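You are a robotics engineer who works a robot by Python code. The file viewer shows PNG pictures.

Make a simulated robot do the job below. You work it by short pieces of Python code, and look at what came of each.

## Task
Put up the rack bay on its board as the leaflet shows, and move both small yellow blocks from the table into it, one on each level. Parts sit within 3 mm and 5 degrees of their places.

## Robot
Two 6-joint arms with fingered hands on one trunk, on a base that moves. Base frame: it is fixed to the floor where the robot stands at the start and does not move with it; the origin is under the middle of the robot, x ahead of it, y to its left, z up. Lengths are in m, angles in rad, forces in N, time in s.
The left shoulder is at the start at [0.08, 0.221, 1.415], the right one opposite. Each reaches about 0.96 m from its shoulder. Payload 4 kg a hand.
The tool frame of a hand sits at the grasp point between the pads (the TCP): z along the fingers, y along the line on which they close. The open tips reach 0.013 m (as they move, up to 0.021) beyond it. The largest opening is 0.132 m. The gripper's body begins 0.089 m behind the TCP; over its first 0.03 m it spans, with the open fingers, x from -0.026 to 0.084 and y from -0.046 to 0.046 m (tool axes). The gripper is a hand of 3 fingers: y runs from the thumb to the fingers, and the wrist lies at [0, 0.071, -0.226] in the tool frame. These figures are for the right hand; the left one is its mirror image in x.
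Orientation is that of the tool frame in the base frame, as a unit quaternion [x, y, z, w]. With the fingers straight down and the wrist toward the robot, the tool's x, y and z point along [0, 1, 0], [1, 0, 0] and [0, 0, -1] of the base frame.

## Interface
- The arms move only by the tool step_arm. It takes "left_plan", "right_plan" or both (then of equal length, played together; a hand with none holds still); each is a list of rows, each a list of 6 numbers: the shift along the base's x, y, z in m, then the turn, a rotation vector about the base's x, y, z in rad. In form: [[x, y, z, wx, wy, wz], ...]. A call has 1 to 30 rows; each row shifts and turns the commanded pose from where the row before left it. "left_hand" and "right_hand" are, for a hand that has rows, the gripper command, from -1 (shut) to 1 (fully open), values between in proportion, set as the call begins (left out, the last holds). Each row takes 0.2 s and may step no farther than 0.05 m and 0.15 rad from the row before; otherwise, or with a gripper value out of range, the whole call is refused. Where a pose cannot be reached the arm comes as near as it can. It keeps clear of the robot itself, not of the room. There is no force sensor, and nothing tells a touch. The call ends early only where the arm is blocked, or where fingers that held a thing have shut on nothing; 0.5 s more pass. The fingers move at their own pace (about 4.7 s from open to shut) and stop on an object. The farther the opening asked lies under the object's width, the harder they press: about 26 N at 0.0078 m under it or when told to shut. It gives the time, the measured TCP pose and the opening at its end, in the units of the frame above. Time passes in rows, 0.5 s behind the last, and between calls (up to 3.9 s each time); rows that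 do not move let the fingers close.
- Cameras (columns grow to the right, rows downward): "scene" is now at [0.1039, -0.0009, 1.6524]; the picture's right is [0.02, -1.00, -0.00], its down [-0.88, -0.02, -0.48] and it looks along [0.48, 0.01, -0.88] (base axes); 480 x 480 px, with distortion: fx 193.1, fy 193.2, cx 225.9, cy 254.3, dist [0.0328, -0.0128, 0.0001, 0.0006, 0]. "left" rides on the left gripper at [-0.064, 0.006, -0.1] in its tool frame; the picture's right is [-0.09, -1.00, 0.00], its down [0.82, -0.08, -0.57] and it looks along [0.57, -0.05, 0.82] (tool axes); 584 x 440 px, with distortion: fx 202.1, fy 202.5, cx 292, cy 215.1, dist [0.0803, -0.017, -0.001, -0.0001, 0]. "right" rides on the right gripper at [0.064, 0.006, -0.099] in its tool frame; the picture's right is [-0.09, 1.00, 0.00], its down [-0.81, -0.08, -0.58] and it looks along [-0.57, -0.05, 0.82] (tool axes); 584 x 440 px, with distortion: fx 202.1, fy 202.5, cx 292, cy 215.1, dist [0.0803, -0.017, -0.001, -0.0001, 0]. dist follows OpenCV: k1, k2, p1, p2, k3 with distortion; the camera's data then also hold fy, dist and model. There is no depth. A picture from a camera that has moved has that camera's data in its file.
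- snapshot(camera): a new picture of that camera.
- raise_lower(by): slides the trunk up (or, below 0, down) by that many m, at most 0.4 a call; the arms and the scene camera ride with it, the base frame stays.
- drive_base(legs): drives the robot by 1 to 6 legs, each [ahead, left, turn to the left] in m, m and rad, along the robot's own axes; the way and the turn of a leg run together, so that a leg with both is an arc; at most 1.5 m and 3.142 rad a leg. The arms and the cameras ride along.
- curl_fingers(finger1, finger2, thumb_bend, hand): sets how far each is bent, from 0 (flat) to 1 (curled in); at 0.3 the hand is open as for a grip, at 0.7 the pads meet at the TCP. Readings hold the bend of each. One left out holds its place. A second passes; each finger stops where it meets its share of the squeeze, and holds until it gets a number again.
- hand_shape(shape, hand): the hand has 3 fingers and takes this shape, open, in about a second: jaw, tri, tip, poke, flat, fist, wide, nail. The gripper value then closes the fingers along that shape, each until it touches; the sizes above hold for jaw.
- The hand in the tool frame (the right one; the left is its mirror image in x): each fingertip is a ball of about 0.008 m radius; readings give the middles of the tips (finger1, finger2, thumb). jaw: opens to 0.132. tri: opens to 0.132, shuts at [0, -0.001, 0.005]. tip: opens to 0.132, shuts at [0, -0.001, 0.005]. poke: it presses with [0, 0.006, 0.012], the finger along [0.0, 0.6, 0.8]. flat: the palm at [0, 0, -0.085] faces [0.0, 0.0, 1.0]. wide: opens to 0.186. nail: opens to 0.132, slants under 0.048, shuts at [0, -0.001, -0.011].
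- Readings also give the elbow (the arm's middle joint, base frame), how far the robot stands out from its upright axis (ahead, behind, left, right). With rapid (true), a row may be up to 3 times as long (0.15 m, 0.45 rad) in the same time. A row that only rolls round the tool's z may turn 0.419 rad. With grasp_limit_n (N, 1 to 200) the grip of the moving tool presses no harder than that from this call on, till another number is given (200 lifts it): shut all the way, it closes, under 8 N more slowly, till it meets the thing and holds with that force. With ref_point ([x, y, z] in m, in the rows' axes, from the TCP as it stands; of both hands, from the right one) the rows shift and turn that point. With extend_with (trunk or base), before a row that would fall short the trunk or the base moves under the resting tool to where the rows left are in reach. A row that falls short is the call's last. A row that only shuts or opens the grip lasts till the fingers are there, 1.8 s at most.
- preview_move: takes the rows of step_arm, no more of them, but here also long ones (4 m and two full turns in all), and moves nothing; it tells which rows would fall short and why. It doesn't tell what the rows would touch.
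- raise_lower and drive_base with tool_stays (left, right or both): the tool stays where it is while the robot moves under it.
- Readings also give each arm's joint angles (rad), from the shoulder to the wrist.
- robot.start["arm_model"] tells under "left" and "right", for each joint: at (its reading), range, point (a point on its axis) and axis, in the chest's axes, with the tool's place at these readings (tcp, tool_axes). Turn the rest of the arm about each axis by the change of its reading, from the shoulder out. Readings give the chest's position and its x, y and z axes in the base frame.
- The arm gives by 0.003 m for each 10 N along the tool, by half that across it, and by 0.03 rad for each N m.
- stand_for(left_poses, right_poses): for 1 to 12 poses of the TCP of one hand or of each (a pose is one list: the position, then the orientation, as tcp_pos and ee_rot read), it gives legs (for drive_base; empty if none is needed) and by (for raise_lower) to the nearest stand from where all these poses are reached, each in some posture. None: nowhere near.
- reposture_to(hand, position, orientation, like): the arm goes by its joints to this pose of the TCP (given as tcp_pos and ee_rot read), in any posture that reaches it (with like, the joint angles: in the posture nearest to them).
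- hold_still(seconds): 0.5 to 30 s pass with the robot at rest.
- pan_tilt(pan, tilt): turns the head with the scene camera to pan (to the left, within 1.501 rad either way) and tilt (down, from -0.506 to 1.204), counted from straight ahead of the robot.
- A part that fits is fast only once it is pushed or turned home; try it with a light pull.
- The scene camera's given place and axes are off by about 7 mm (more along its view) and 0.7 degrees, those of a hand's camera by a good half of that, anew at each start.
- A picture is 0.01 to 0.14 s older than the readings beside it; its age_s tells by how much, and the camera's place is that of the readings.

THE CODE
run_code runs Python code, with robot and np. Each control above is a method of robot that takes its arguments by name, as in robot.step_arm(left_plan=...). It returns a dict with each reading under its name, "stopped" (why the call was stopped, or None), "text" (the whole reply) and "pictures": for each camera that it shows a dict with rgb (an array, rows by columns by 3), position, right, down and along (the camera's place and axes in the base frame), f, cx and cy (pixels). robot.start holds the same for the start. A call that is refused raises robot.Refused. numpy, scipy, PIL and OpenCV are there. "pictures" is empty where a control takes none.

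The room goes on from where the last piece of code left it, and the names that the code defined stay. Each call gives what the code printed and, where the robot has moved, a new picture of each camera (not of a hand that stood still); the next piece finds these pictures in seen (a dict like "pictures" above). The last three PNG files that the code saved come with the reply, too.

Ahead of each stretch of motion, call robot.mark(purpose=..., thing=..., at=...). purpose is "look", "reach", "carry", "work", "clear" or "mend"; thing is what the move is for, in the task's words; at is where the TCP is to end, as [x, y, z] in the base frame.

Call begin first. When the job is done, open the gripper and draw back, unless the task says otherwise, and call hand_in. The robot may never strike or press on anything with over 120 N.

Request:
begin()

```text
The code runs in /workdir/runs/start0.
time_s: 0.0
left_tcp_pos: [0.5829, 0.0913, 0.8006]
left_ee_rot: [0.708, 0.706, 0.001, -0.001]
left_gripper_width: 0.1321
left_shape: jaw
left_bend: [0.3, 0.3, 0.3]
left_fingertips: [[-0.0122, 0.0736, 0.0042], [0.0111, 0.0741, 0.0047], [-0.0002, -0.0749, 0.0044]]
left_joint angles: [-0.22, 0.665, 0.0, 0.674, 0.157, -2.019, 0.237]
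left_elbow: [0.335, 0.1634, 1.1431]
right_tcp_pos: [0.4177, -0.6526, 0.7985]
right_ee_rot: [0.707, 0.707, 0.0, -0.001]
right_gripper_width: 0.1321
right_shape: jaw
right_bend: [0.3, 0.3, 0.3]
right_fingertips: [[0.012, 0.0734, 0.0047], [-0.0123, 0.0739, 0.0044], [-0.0003, -0.0743, 0.0045]]
right_joint angles: [0.815, 0.705, 0.0, 0.597, -0.499, -1.792, -0.803]
right_elbow: [0.2688, -0.4189, 1.1523]
trunk travel left (down, up): [-0.667, 0.173]
robot x, y, heading: [0.0013, 0.0038, -0.0]
stands out: [0.716, 0.29, 0.304, 0.708]
chest position: [0.0048, -0.0026, 1.4146]
chest axes: [[1.0, 0.0, -0.003], [0.0, 1.0, 0.0016], [0.003, -0.0016, 1.0]]
head pan, tilt: [0.024, 1.072]
at 0 s; pictures: scene, right, left
```

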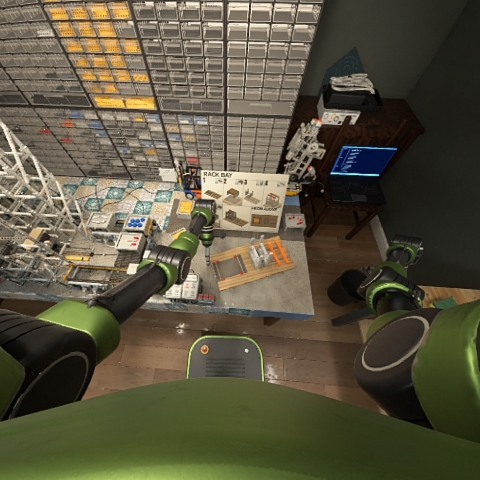

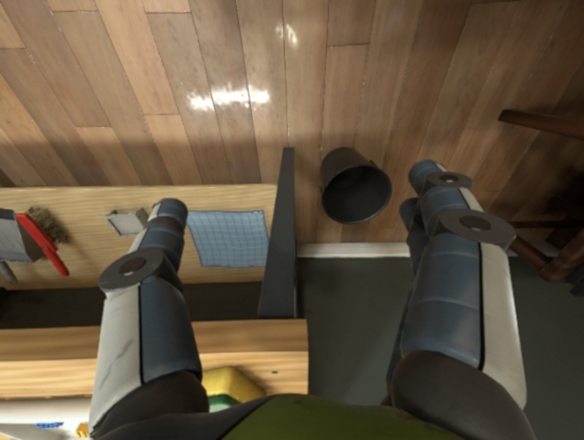

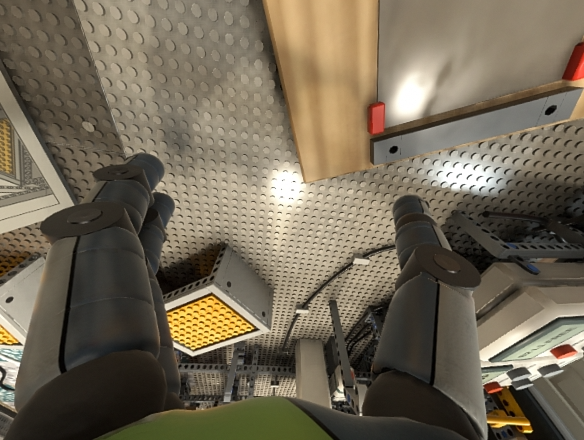

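```python
from PIL import Image
import cv2
print(robot.start.keys())
p=robot.start['pictures']
for k,v in p.items():
    print(k,{a:(b if a!='rgb' else b.shape) for a,b in v.items()})
def crop(img,x0,y0,x1,y1,s,name):
    im=Image.fromarray(img[y0:y1,x0:x1]).resize(((x1-x0)*s,(y1-y0)*s),Image.BICUBIC); im.save(name)
crop(p['scene']['rgb'],160,160,320,310,6,'a.png')
crop(p['scene']['rgb'],195,165,295,240,10,'b.png')
print(robot.start['arm_model'])
print([m for m in dir(robot) if not m.startswith('_')])
```

```text
dict_keys(['stopped', 'text', 'time_s', 'left_tcp_pos', 'left_ee_rot', 'left_gripper_width', 'left_shape', 'left_bend', 'left_fingertips', 'left_joint angles', 'left_elbow', 'right_tcp_pos', 'right_ee_rot', 'right_gripper_width', 'right_shape', 'right_bend', 'right_fingertips', 'right_joint angles', 'right_elbow', 'trunk travel left (down, up)', 'robot x, y, heading', 'stands out', 'chest position', 'chest axes', 'head pan, tilt', 'pictures', 'arm_model'])
scene {'position': array([ 1.0390e-01, -9.0000e-04,  1.6524e+00]), 'right': array([ 0.0241, -0.9997, -0.0016]), 'down': array([-0.8795, -0.0204, -0.4754]), 'along': array([ 0.4752,  0.0129, -0.8798]), 'f': 193.1, 'cx': 225.9, 'cy': 254.3, 'fy': 193.2, 'dist': array([ 0.0328, -0.0128,  0.0001,  0.0006,  0.    ]), 'model': 'radial', 'age_s': 0.03, 'rgb': (480, 480, 3)}
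right {'position': array([ 0.4227, -0.5883,  0.8981]), 'right': array([ 9.957e-01, -9.230e-02, -1.000e-04]), 'down': array([-0.0755, -0.8149,  0.5747]), 'along': array([-0.0532, -0.5722, -0.8184]), 'f': 202.1, 'cx': 292.0, 'cy': 215.1, 'fy': 202.5, 'dist': array([ 0.0803, -0.017 , -0.001 , -0.0001,  0.    ]), 'model': 'radial', 'age_s': 0.029, 'rgb': (440, 584, 3)}
left {'position': array([0.5895, 0.0271, 0.9008]), 'right': array([-9.957e-01, -9.250e-02,  5.000e-04]), 'down': array([-0.0754,  0.8144,  0.5754]), 'along': array([-0.0536,  0.5729, -0.8179]), 'f': 202.1, 'cx': 292.0, 'cy': 215.1, 'fy': 202.5, 'dist': array([ 0.0803, -0.017 , -0.001 , -0.0001,  0.    ]), 'model': 'radial', 'age_s': 0.028, 'rgb': (440, 584, 3)}
{'left': {'at': [-0.22009, 0.66567, 0.0, 0.67405, 0.15638, -2.01917, 0.23771], 'range': [[-1.8675, 1.8675], [-1.15192, 2.16421], [0.0, 0.0], [0.03491, 2.56563], [-2.86234, 2.86234], [-2.00713, 2.00713], [-3.00197, 3.00197]], 'point': [[0.0754, 0.2232, 0.1036], [0.0757, 0.223, 0.0], [0.1438, 0.2077, -0.0882], [0.3317, 0.1655, -0.2706], [0.4273, 0.1441, -0.3323], [0.6484, 0.0946, -0.3848], [0.6037, 0.0945, -0.4386]], 'axis': [[-0.003, 0.0016, 1.0], [-0.2183, -0.9759, 0.0009], [0.0, 0.0, 0.0], [-0.2183, -0.9759, 0.0009], [-0.9506, 0.2128, 0.2258], [-0.1813, -0.9715, 0.1525], [0.639, 0.0015, 0.7692]], 'slides': [False, False, False, False, False, False, False], 'tcp': [0.5788, 0.0941, -0.6107], 'tool_axes': [[0.0001, 1.0, -0.0021], [1.0, -0.0001, 0.0049], [0.0049, -0.0021, -1.0]]}, 'right': {'at': [0.81524, 0.70546, 0.0, 0.59655, -0.49916, -1.79263, -0.80285], 'range': [[-1.8675, 1.8675], [-1.15192, 2.16421], [0.0, 0.0], [0.03491, 2.56563], [-2.86234, 2.86234], [-2.00713, 2.00713], [-3.00197, 3.00197]], 'point': [[0.0754, -0.2185, 0.1043], [0.0757, -0.2186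, 0.0007], [0.126, -0.2719, -0.0847], [0.263, -0.417, -0.2593], [0.3287, -0.4866, -0.3246], [0.4826, -0.6499, -0.3856], [0.4379, -0.65, -0.4395]], 'axis': [[0.003, -0.0016, -1.0], [-0.7279, -0.6857, -0.0011], [0.0, 0.0, 0.0], [-0.7279, -0.6857, -0.0011], [0.6619, -0.7022, -0.2624], [-0.5533, -0.6938, 0.4609], [-0.6389, -0.0014, -0.7693]], 'slides': [False, False, False, False, False, False, False], 'tcp': [0.4131, -0.6503, -0.6116], 'tool_axes': [[0.0, 1.0, -0.0019], [1.0, 0.0, 0.005], [0.005, -0.0019, -1.0]]}}
['Refused', 'start']
at 0 s; pictures: a.png, b.png
```

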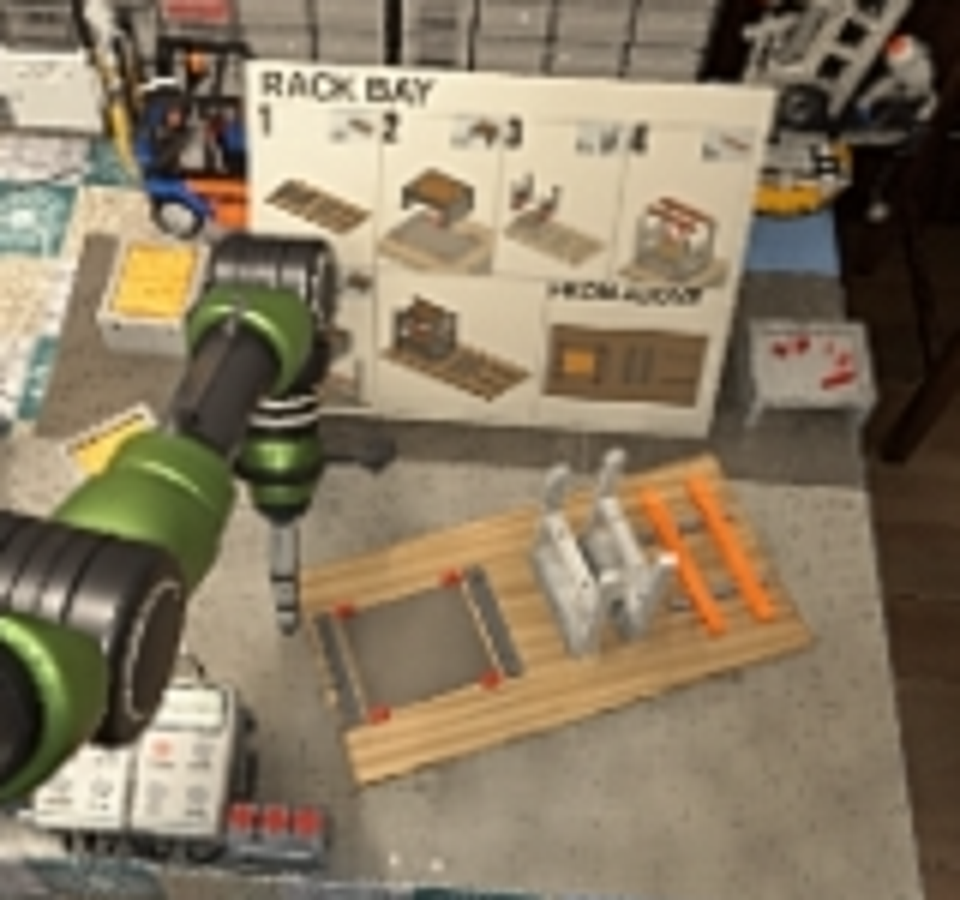

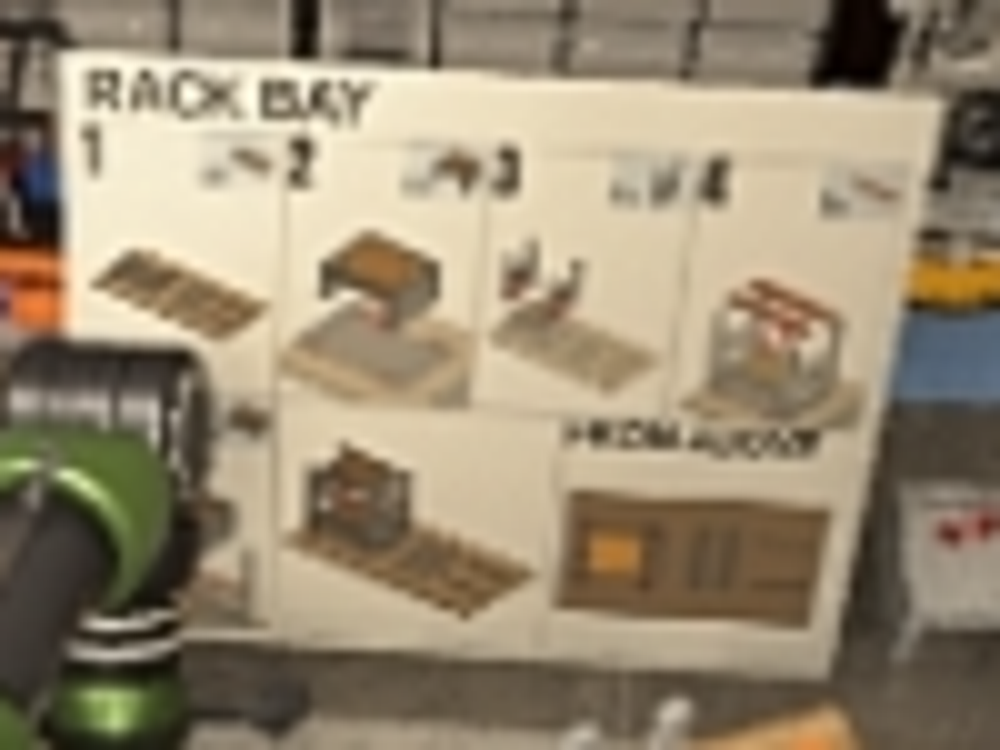

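```python
from scipy.spatial.transform import Rotation as R
np.set_printoptions(precision=4,suppress=True)
def Kd(c): return np.array([[c['f'],0,c['cx']],[0,c['fy'],c['cy']],[0,0,1.]]),np.array(c['dist'],float)
def Rc(c): return np.stack([c['right'],c['down'],c['along']],1)
def ray(c,u,v):
    K,d=Kd(c)
    q=cv2.undistortPointsIter(np.array([[[u,v]]],float),K,d,None,None,(3,100,1e-9))[0,0]
    r=Rc(c)@np.array([q[0],q[1],1]); return np.array(c['position'],float),r/np.linalg.norm(r)
def onz(c,u,v,z):
    o,r=ray(c,u,v); return o+r*(z-o[2])/r[2]
def proj(c,P):
    K,d=Kd(c); P=np.atleast_2d(np.array(P,float))
    Q=(P-c['position'])@Rc(c)
    return cv2.projectPoints(Q,np.zeros(3),np.zeros(3),K,d)[0][:,0]
def tri(obs):
    A=np.zeros((3,3));b=np.zeros(3);rs=[]
    for c,u,v in obs:
        o,r=ray(c,u,v);M=np.eye(3)-np.outer(r,r);A+=M;b+=M@o;rs.append((o,r))
    P=np.linalg.solve(A,b)
    return P,[round(float(np.linalg.norm(np.cross(P-o,r))),4) for o,r in rs]
S0=p['scene'];L0=p['left']
print(tri([(S0,160+300/6-.5,160+570/6-.5),(L0,305,181)]))
print(tri([(S0,160+343/6-.5,160+611/6-.5),(L0,376,115)]))
print(tri([(S0,160+378/6-.5,160+714/6-.5),(L0,578,60)]))
crop(L0['rgb'],0,0,584,440,2,'a.png')
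ims=[robot.snapshot(camera='scene') for i in range(6)]
print(ims[0].keys())
m=np.mean([i['pictures']['scene']['rgb'].astype(float) for i in ims],0).astype(np.uint8)
crop(m,160,160,320,310,6,'b.png')
crop(m,0,0,480,480,2,'c.png')
```

```text
(array([0.576 , 0.0938, 0.7677]), [0.0041, 0.0041])
(array([0.5388, 0.0515, 0.7681]), [0.0067, 0.0067])
(array([0.448 , 0.02  , 0.7673]), [0.0055, 0.0055])
dict_keys(['stopped', 'text', 'taken', 'pictures'])
at 0 s; pictures: a.png, b.png, c.png
```

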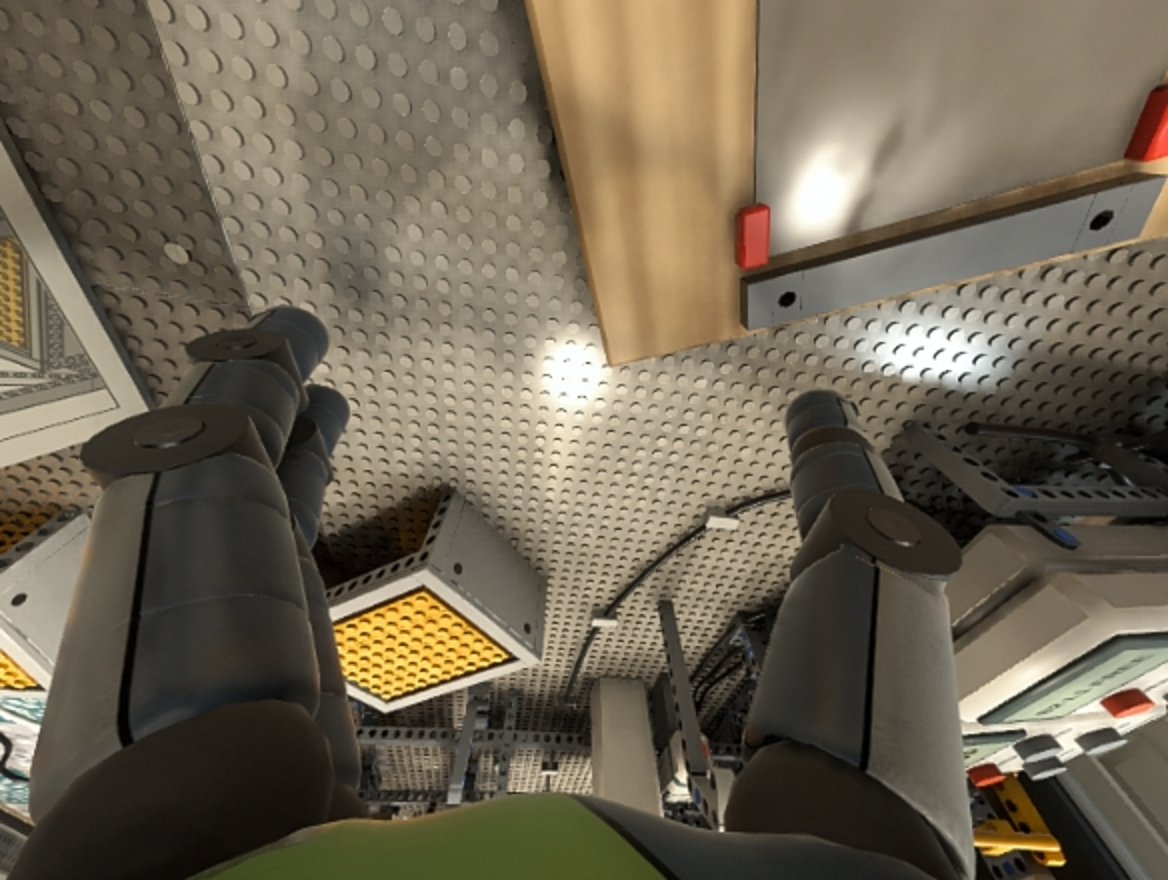

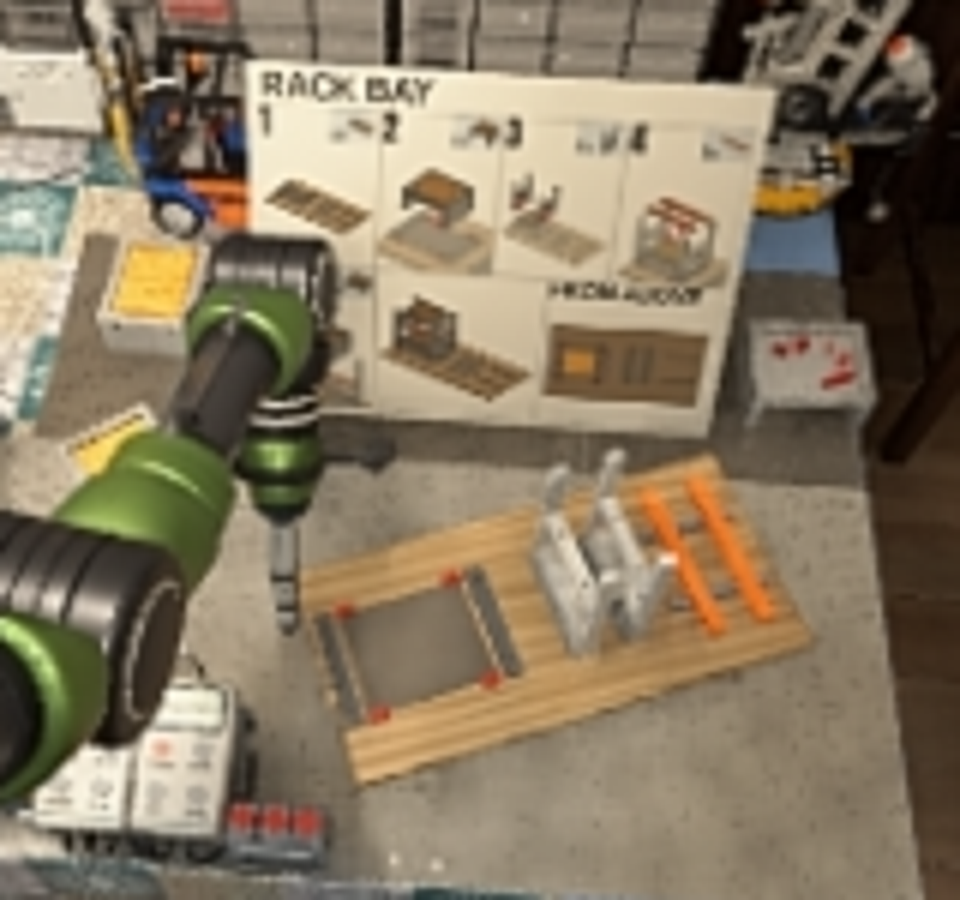

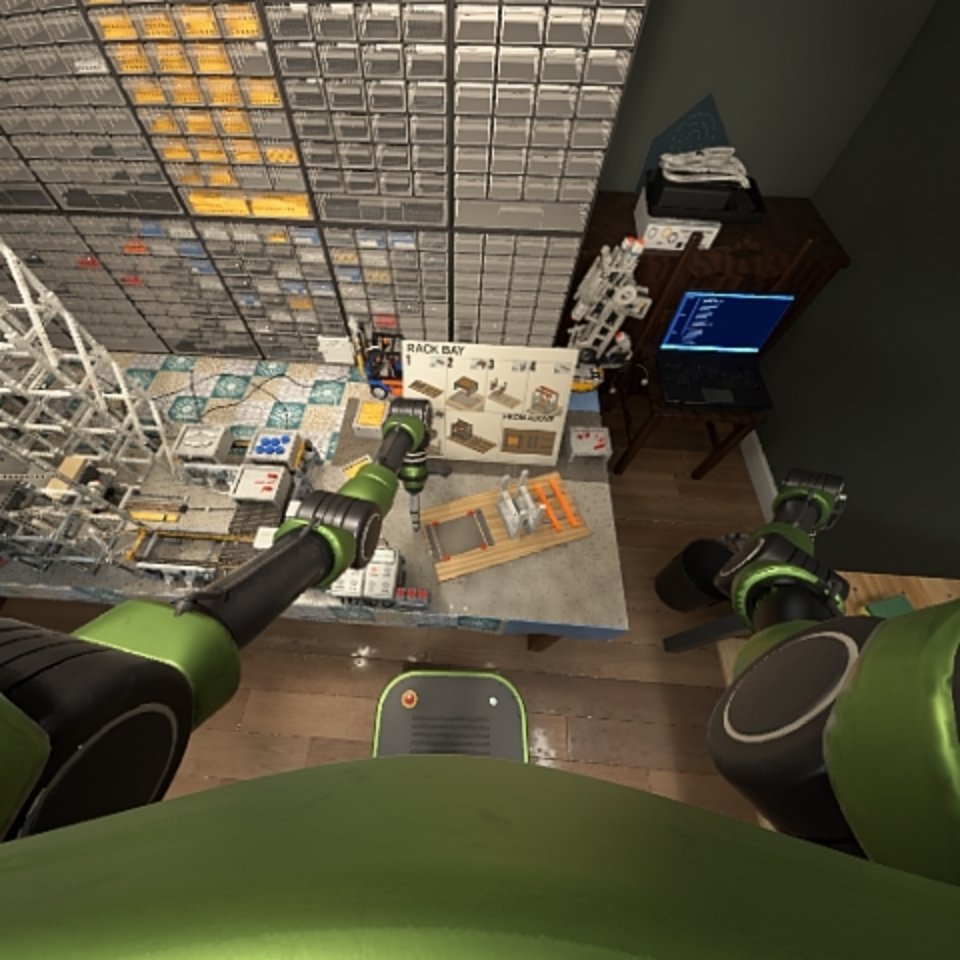

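```python
def sp(x,y): return 160+x/6-.5,160+y/6-.5
for n,(x,y),z in [('bFL',(300,570),.765),('bFR',(712,455),.765),('bNR',(812,635),.765),('bNL',(360,782),.765),('leafBR',(705,435),.755),('leafBL?',(330,415),.755),('blkA',(155,280),.80),('blkB',(110,445),.80),('beam1',(650,490),.78),('beam1',(715,632),.78),('beam2',(697,478),.78),('beam2',(767,615),.78),('fr1 near',(580,655),.765),('fr2 near',(630,640),.765)]:
    print(n,onz(S0,*sp(x,y),z))
for z in (.9,.95,1.0): print('leafTR',onz(S0,*sp(775,92),z),onz(S0,*sp(248,62),z))
for u,v in [(212,283),(270,330),(193,354),(226,245),(272,289)]: print(onz(L0,u,v,.80),onz(L0,u,v,.755))
AM=robot.start['arm_model']
def fk(h,q,st,pts=False):
    m=AM[h];Rm=np.eye(3);t=np.zeros(3);P=[]
    for i in range(7):
        a=np.array(m['axis'][i]);pt=np.array(m['point'][i])
        P.append(Rm@pt+t)
        if np.linalg.norm(a)<.5: continue
        r=R.from_rotvec(a/np.linalg.norm(a)*(q[i]-m['at'][i])).as_matrix()
        t=t+Rm@(pt-r@pt);Rm=Rm@r
    C=np.array(st['chest axes']).T;c=np.array(st['chest position'])
    pos=C@(Rm@np.array(m['tcp'])+t)+c;rot=C@Rm@np.array(m['tool_axes']).T
    if pts: return pos,rot,[C@x+c for x in P]
    return pos,rot
from scipy.optimize import least_squares
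def ik(h,pos,rot,st,q0=None):
    q0=np.array(st[h+'_joint angles'] if q0 is None else q0,float)
    def f(q):
        a,b=fk(h,q,st);return np.r_[a-pos,.3*R.from_matrix(b@rot.T).as_rotvec(),1e-4*(q-q0)]
    s=least_squares(f,q0);return s.x,np.linalg.norm(s.fun[:6])
D=np.array([[0,1,0],[1,0,0],[0,0,-1.]]).T
def Ry(deg): return R.from_euler('z',deg,degrees=True).as_matrix()@D
st=robot.start
for h,pos in (('right',[.53,-.12,.9]),('left',[.6,.2,.85]),('left',[.5,0,.8])):
    for sg in (1,-1):
        q=None
        for y in range(0,200,30):
            q,e=ik(h,np.array(pos),Ry(sg*y),st,q);print(h,sg*y,q.round(2),round(e,4))
```

```text
bFL [0.58   0.0977 0.765 ]
bFR [ 0.7083 -0.2722  0.765 ]
bNR [ 0.5281 -0.3368  0.765 ]
bNL [0.391  0.0379 0.765 ]
leafBR [ 0.7374 -0.271   0.755 ]
leafBL? [0.7527 0.0811 0.755 ]
blkA [0.8748 0.2537 0.8   ]
blkB [0.6829 0.2701 0.8   ]
beam1 [ 0.6596 -0.2091  0.78  ]
beam1 [ 0.5217 -0.2518  0.78  ]
beam2 [ 0.6732 -0.2518  0.78  ]
beam2 [ 0.5385 -0.2966  0.78  ]
fr1 near [ 0.5049 -0.1416  0.765 ]
fr2 near [ 0.5197 -0.1842  0.765 ]
leafTR [ 1.0267 -0.3308  0.9   ] [1.0591 0.1678 0.9   ]
leafTR [ 0.9654 -0.3088  0.95  ] [0.9956 0.1566 0.95  ]
leafTR [ 0.904  -0.2869  1.    ] [0.9321 0.1454 1.    ]
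[0.6389 0.1677 0.8   ] [0.661  0.2305 0.755 ]
[0.5916 0.2363 0.8   ] [0.5926 0.3297 0.755 ]
[0.6729 0.2912 0.8   ] [0.7102 0.4091 0.755 ]
[0.6249 0.1263 0.8   ] [0.6406 0.1706 0.755 ]
[0.5923 0.1719 0.8   ] [0.5935 0.2365 0.755 ]
right 0 [-0.19  0.42 -0.    1.37  0.2  -2.47  0.3 ] 0.0
right 30 [-0.26  0.42 -0.    1.38 -0.27 -2.46 -0.41] 0.0
right 60 [-0.32  0.37  0.    1.45 -0.6  -2.28 -1.01] 0.0
right 90 [-0.37  0.29  0.    1.57 -0.73 -2.02 -1.48] 0.0
right 120 [-0.37  0.19  0.    1.7  -0.7  -1.72 -1.89] 0.0
right 150 [-0.34  0.1   0.    1.81 -0.51 -1.44 -2.34] 0.0
right 180 [-0.26  0.05  0.    1.87 -0.18 -1.25 -2.88] 0.0
right 0 [-0.19  0.42 -0.    1.37  0.2  -2.47  0.3 ] 0.0
right -30 [-0.13  0.38 -0.    1.43  0.56 -2.32  0.93] 0.0
right -60 [-0.08  0.3  -0.    1.55  0.72 -2.07  1.41] 0.0
right -90 [-0.07  0.21 -0.    1.68  0.71 -1.77  1.83] 0.0
right -120 [-0.1   0.12 -0.    1.8   0.55 -1.48  2.26] 0.0
right -150 [-0.17  0.06 -0.    1.87  0.24 -1.27  2.79] 0.0
right -180 [-0.26  0.05 -0.    1.87 -0.18 -1.25  3.4 ] 0.0
left 0 [-0.03  0.63 -0.    0.88  0.03 -2.21  0.04] 0.0
left 30 [ 0.03  0.59 -0.    0.95  0.37 -2.14  0.6 ] 0.0
left 60 [ 0.07  0.5  -0.    1.1   0.61 -1.96  1.11] 0.0
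left 90 [ 0.1   0.39 -0.    1.27  0.7  -1.7   1.56] 0.0
left 120 [ 0.08  0.29 -0.    1.43  0.63 -1.41  2.  ] 0.0
left 150 [ 0.03  0.21 -0.    1.53  0.38 -1.15  2.53] 0.0
left 180 [-0.05  0.18 -0.    1.56 -0.03 -1.05  3.19] 0.0
left 0 [-0.03  0.63 -0.    0.88  0.03 -2.21  0.04] 0.0
left -30 [-0.1   0.6  -0.    0.93 -0.33 -2.16 -0.52] 0.0
left -60 [-0.15  0.52  0.    1.07 -0.59 -2.   -1.04] 0.0
left -90 [-0.17  0.41  0.    1.24 -0.7  -1.74 -1.49] 0.0
left -120 [-0.17  0.3   0.    1.4  -0.65 -1.45 -1.93] 0.0
left -150 [-0.12  0.22  0.    1.52 -0.43 -1.18 -2.45] 0.0
left -180 [-0.05  0.18  0.    1.56 -0.03 -1.05 -3.09] 0.0
left 0 [-0.42  0.46 -0.    1.02  0.31 -2.11  0.49] 0.0
left 30 [-0.37  0.38 -0.    1.14  0.57 -1.94  0.99] 0.0
left 60 [-0.34  0.28 -0.    1.29  0.69 -1.69  1.42] 0.0
left 90 [-0.34  0.17 -0.    1.43  0.66 -1.38  1.86] 0.0
left 120 [-0.39  0.09 -0.    1.53  0.46 -1.08  2.38] 0.0
left 150 [-0.48  0.06 -0.    1.57  0.04 -0.93  3.08] 0.0
left 180 [-0.56  0.08 -0.    1.54 -0.41 -1.05  3.8 ] 0.0
left 0 [-0.42  0.46 -0.    1.02  0.31 -2.11  0.49] 0.0
left -30 [-0.49  0.49 -0.    0.97 -0.03 -2.16 -0.04] 0.0
left -60 [-0.55  0.45 -0.    1.03 -0.36 -2.09 -0.57] 0.0
left -90 [-0.61  0.37 -0.    1.16 -0.59 -1.91 -1.06] 0.0
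left -120 [-0.63  0.26 -0.    1.31 -0.7  -1.64 -1.49] 0.0
left -150 [-0.62  0.16 -0.    1.45 -0.65 -1.33 -1.93] 0.0
left -180 [-0.56  0.08 -0.    1.54 -0.41 -1.05 -2.48] 0.0
at 0 s; pictures: none, as the robot has not moved
```

```python
from scipy.interpolate import CubicSpline, PchipInterpolator
from scipy.spatial.transform import Slerp
ST=dict(robot.start); LOG=[]; PICS={'left':[],'right':[],'scene':[]}
def pose(h,st=None):
    st=st or ST
    return np.array(st[h+'_tcp_pos'],float),R.from_quat(st[h+'_ee_rot']).as_matrix()
def absorb(r):
    for k,v in r.items():
        if k!='pictures': ST[k]=v
    LOG.append({k:v for k,v in ST.items() if k not in('pictures','arm_model')})
    for k,v in r.get('pictures',{}).items():
        v=dict(v);v['st']=LOG[-1];PICS[k].append(v)
    return r
absorb(robot.start)
def snap(cam):
    absorb(robot.snapshot(camera=cam));return PICS[cam][-1]
def mkpath(p0,R0,wps,v=.035,w=.13,n=None):
    Ps=np.array([p0]+[np.array(a,float) for a,b in wps]);Rs=[R0]
    for a,b in wps: Rs.append(Rs[-1] if b is None else b)
    RR=R.from_matrix(np.array(Rs))
    d=[max(np.linalg.norm(Ps[i+1]-Ps[i])/v,(RR[i+1]*RR[i].inv()).magnitude()/w,1e-3) for i in range(len(Ps)-1)]
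    t=np.r_[0,np.cumsum(d)]
    f=PchipInterpolator(t,Ps) ; sl=Slerp(t,RR)
    if n is None: n=int(np.ceil(t[-1]+(1.0 if t[-1]>1 else 0)))
    wt=np.ones(n)
    if n>=3: wt[0]=wt[-1]=.5
    s=np.r_[0,np.cumsum(wt)];s=np.clip(s/s[-1]*t[-1],0,t[-1])
    P=f(s);Q=sl(s)
    return [list(map(float,np.r_[P[i+1]-P[i],(Q[i+1]*Q[i].inv()).as_rotvec()])) for i in range(n)],P,Q
def plan(left=None,right=None,v=.035,w=.13,frm=None):
    d={h:x for h,x in(('left',left),('right',right)) if x}
    g=lambda h:(frm[h] if frm and h in frm else pose(h))
    n=max(len(mkpath(*g(h),x,v,w)[0]) for h,x in d.items())
    return {h:mkpath(*g(h),x,v,w,n) for h,x in d.items()}
def check(pl):
    for h,(rows,P,Q) in pl.items():
        q=None;qs=[]
        for a,b in zip(P,Q.as_matrix()):
            q,e=ik(h,a,b,ST,q);qs.append(q)
        qs=np.array(qs);print(h,len(rows),'min',qs.min(0).round(2),'max',qs.max(0).round(2),'end',qs[-1].round(2))
    print(robot.preview_move(**{h+'_plan':x[0] for h,x in pl.items()})['text'])
def yawtilt(Rm):
    y=np.degrees(np.arctan2(Rm[1,1],Rm[0,1]));return round(y,2),np.degrees(Rm[:2,2]).round(2)
def show():
    for h in('left','right'):
        a,b=pose(h);print(h,a,yawtilt(b),ST[h+'_gripper_width'],ST[h+'_bend'])
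    print('t',ST['time_s'],'stopped',ST['stopped'],'chest',ST['chest position'])
def go(pl,**kw):
    r=absorb(robot.step_arm(**{h+'_plan':x[0] for h,x in pl.items()},**kw));show();return r
def tilt(Rm,deg,head):  # lean the fingers toward the heading
    a=np.radians(head);return R.from_rotvec(np.radians(deg)*np.array([np.sin(a),-np.cos(a),0])).as_matrix()@Rm
pl=plan(left=[([.59,.092,.86],tilt(Ry(-35),10,0)),([.615,.11,.92],tilt(Ry(-105),15,-15))],
        right=[([.45,-.60,.89],tilt(Ry(30),22,-35)),([.53,-.43,.94],tilt(Ry(78),15,-10)),([.60,-.27,.94],tilt(Ry(115),12,25))])
check(pl)
```

```text
left 18 min [-0.36  0.31 -0.    0.64 -0.72 -2.16 -1.54] max [-0.22  0.68 -0.    1.57  0.15 -1.66  0.24] end [-0.34  0.31 -0.    1.57 -0.72 -1.66 -1.54]
right 18 min [ 0.01  0.16 -0.    0.54 -0.66 -1.85 -2.04] max [ 0.81  0.73  0.    1.83 -0.5  -1.49 -0.79] end [ 0.01  0.22  0.    1.77 -0.54 -1.49 -2.04]
left hand would fall short: row 1, 2, 3, 4, 5, 6, 7, 8, 9, 10, 11, 12, 14 (row 1: joint 5 at its end (1 is at the shoulder); short by 0.006 m and 0.035 rad; another posture of the arm reaches the last pose; with extend_with the robot looks for a place from which the rows are in reach)
left fingertips at the last pose, as now bent (base frame): [[0.586, 0.042, 0.913], [0.608, 0.036, 0.92], [0.635, 0.184, 0.917]]
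right fingertips at the last pose, as now bent (base frame): [[0.558, -0.206, 0.934], [0.579, -0.196, 0.939], [0.631, -0.336, 0.938]]
at 0 s; pictures: scene
```

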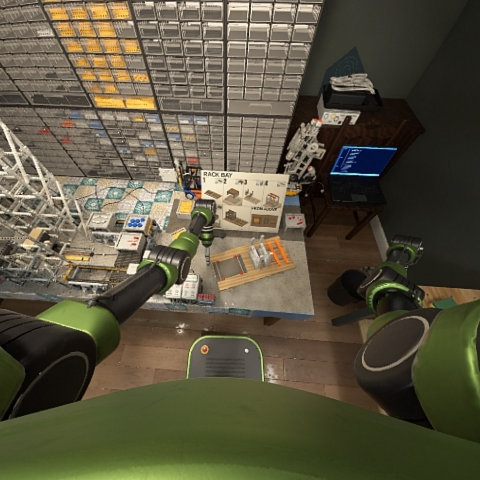

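```python
def qs_of(h,x):
    q=None;qs=[]
    for a,b in zip(x[1],x[2].as_matrix()):
        q,e=ik(h,a,b,ST,q);qs.append(q)
    return np.array(qs)
for wp in [([.63,.085,.84],tilt(Ry(-25),15,-10)),([.62,.085,.83],tilt(Ry(-30),12,-10)),([.60,.085,.825],tilt(Ry(-40),5,-10)),([.64,.085,.85],tilt(Ry(-40),15,-10))]:
    pl=plan(left=[wp,([.63,.11,.92],tilt(Ry(-105),15,-15))])
    q=qs_of('left',pl['left']);print(q[:,5].round(2),q[:,3].round(2))
```

```text
[-2.   -2.01 -2.   -1.99 -1.99 -1.99 -2.   -2.   -1.99 -1.97 -1.94 -1.9
 -1.85 -1.8  -1.74 -1.67 -1.64] [0.64 0.68 0.74 0.82 0.92 1.01 1.05 1.1  1.14 1.19 1.24 1.29 1.34 1.39
 1.44 1.49 1.52]
[-2.   -2.   -2.   -2.   -1.99 -1.99 -1.99 -1.98 -1.97 -1.94 -1.92 -1.88
 -1.83 -1.78 -1.73 -1.67 -1.64] [0.64 0.66 0.71 0.76 0.84 0.93 0.97 1.02 1.07 1.12 1.18 1.24 1.3  1.36
 1.42 1.48 1.52]
[-2.   -2.01 -2.02 -2.02 -2.03 -2.03 -2.03 -2.01 -2.   -1.97 -1.94 -1.9
 -1.85 -1.8  -1.74 -1.67 -1.64] [0.64 0.64 0.66 0.69 0.74 0.79 0.84 0.9  0.97 1.04 1.11 1.19 1.26 1.34
 1.41 1.48 1.52]
[-2.   -2.   -2.   -1.99 -1.98 -1.97 -1.96 -1.95 -1.95 -1.93 -1.9  -1.87
 -1.83 -1.78 -1.73 -1.67 -1.64] [0.64 0.65 0.67 0.71 0.76 0.84 0.94 1.02 1.07 1.12 1.18 1.24 1.3  1.36
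 1.42 1.48 1.52]
at 0 s; pictures: none, as the robot has not moved
```

```python
pl=plan(left=[([.635,.085,.85],tilt(Ry(-40),16,-10)),([.64,.11,.92],tilt(Ry(-105),15,-15))],
        right=[([.45,-.60,.89],tilt(Ry(30),22,-35)),([.53,-.43,.94],tilt(Ry(78),15,-10)),([.60,-.27,.94],tilt(Ry(115),12,25))])
check(pl)
robot.mark(purpose='reach',thing='near small yellow block (left hand) and rack parts (right hand), reading the leaflet on the way',at=[.64,.11,.92])
r=go(pl);print(r['text'])
def up(c,name,s=2,rot=True):
    im=Image.fromarray(c['rgb']);im=im.resize((im.width*s,im.height*s),Image.BICUBIC)
    (im.rotate(180) if rot else im).save(name)
up(PICS['left'][-1],'a.png');up(PICS['right'][-1],'b.png')
```

```text
left 18 min [-0.34  0.37 -0.    0.64 -0.71 -2.01 -1.54] max [-0.22  0.68  0.    1.48  0.15 -1.62  0.24] end [-0.33  0.37  0.    1.48 -0.71 -1.62 -1.54]
right 18 min [ 0.01  0.16 -0.    0.54 -0.66 -1.85 -2.04] max [ 0.81  0.73  0.    1.83 -0.5  -1.49 -0.79] end [ 0.01  0.22  0.    1.77 -0.54 -1.49 -2.04]
every row is in reach
left fingertips at the last pose, as now bent (base frame): [[0.611, 0.042, 0.913], [0.633, 0.036, 0.919], [0.66, 0.183, 0.917]]
right fingertips at the last pose, as now bent (base frame): [[0.558, -0.206, 0.934], [0.579, -0.196, 0.939], [0.631, -0.336, 0.938]]
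left [0.6396 0.1116 0.9198] (np.float64(-104.74), array([14.17, -3.89])) 0.1321 [0.3, 0.3, 0.3]
right [ 0.5992 -0.2702  0.94  ] (np.float64(114.99), array([10.65,  5.16])) 0.1321 [0.3, 0.3, 0.3]
t 4.9 stopped None chest [0.0034, -0.0002, 1.4148]
time_s: 4.9
left_tcp_pos: [0.6396, 0.1116, 0.9198]
left_ee_rot: [0.983, -0.127, 0.128, 0.018]
left_gripper_width: 0.1321
left_shape: jaw
left_bend: [0.3, 0.3, 0.3]
left_fingertips: [[-0.0122, 0.0736, 0.0042], [0.0111, 0.0741, 0.0047], [-0.0002, -0.0749, 0.0044]]
left_joint angles: [-0.325, 0.37, 0.0, 1.492, -0.712, -1.637, -1.538]
left_elbow: [0.2426, 0.1646, 1.0786]
right_tcp_pos: [0.5992, -0.2702, 0.94]
right_ee_rot: [-0.215, 0.971, 0.024, 0.101]
right_gripper_width: 0.1321
right_shape: jaw
right_bend: [0.3, 0.3, 0.3]
right_fingertips: [[0.012, 0.0734, 0.0047], [-0.0123, 0.0739, 0.0044], [-0.0003, -0.0743, 0.0045]]
right_joint angles: [0.009, 0.213, 0.0, 1.78, -0.539, -1.496, -2.037]
right_elbow: [0.1971, -0.2205, 1.0558]
left joints allow a turn about the tool's z of: [1.396, -0.698]
right joints allow a turn about the tool's z of: [0.873, -0.873]
trunk travel left (down, up): [-0.667, 0.173]
robot x, y, heading: [0.0013, 0.0038, -0.0]
stands out: [0.672, 0.29, 0.311, 0.351]
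chest position: [0.0034, -0.0002, 1.4148]
chest axes: [[1.0, 0.0, -0.0026], [0.0, 1.0, 0.0004], [0.0026, -0.0004, 1.0]]
head pan, tilt: [0.024, 1.072]
at 5 s; pictures: scene, right, left, a.png, b.png
```

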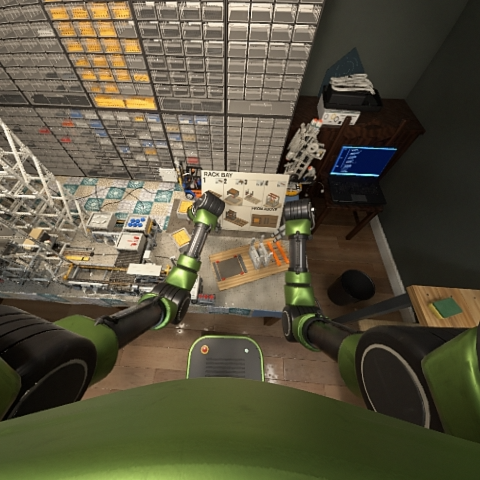

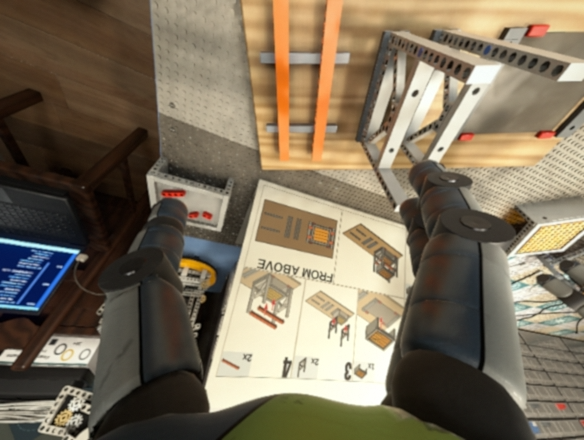

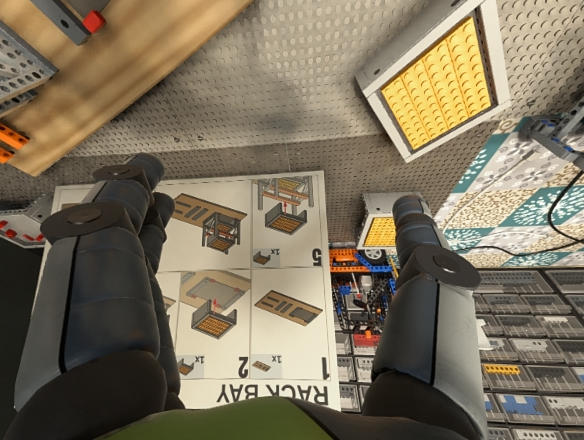

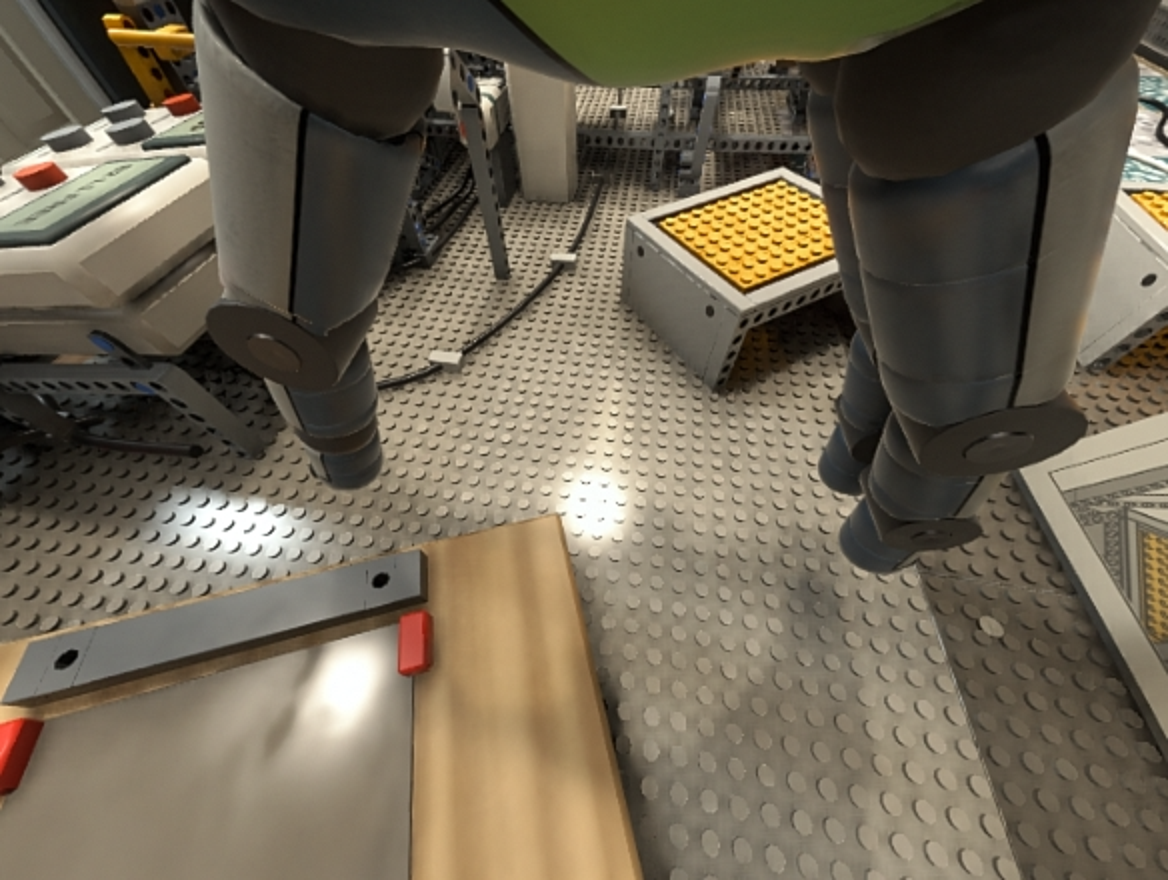

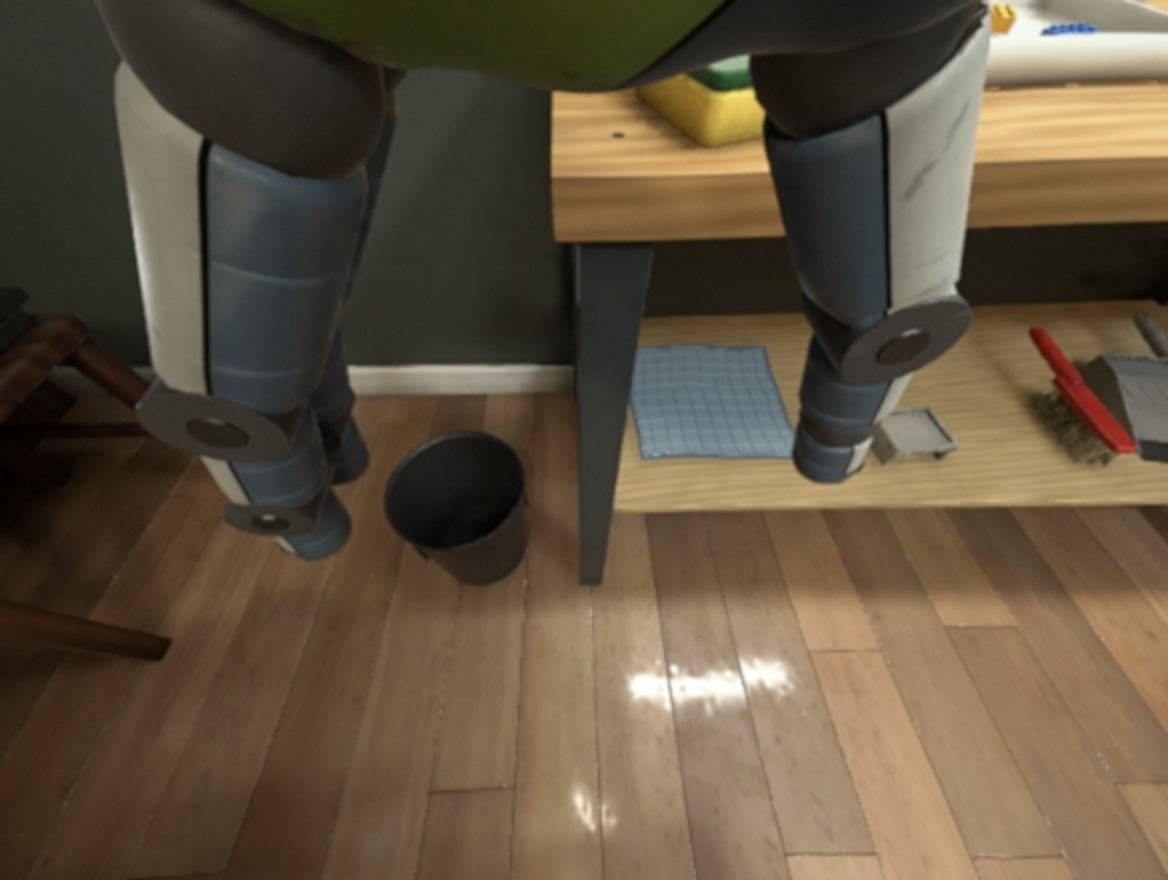

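```python
def snap(cam,n=4):
    ims=[robot.snapshot(camera=cam)['pictures'][cam] for i in range(n)]
    c=dict(ims[-1]);c['rgb']=np.mean([i['rgb'].astype(float) for i in ims],0).round().astype(np.uint8);c['st']=LOG[-1]
    PICS[cam].append(c);return c
L1=snap('left');R1=snap('right');S1=snap('scene')
L0=PICS['left'][0];S0=PICS['scene'][0]
def cropr(c,x0,y0,x1,y1,s,name,rot=True):
    im=Image.fromarray(c['rgb'][y0:y1,x0:x1]).resize(((x1-x0)*s,(y1-y0)*s),Image.LANCZOS)
    (im.rotate(180) if rot else im).save(name)
cropr(L1,160,170,335,385,6,'a.png');cropr(R1,210,180,410,390,6,'b.png');cropr(R1,240,0,584,220,4,'c.png')
```

```text
at 5 s; pictures: a.png, b.png, c.png
```

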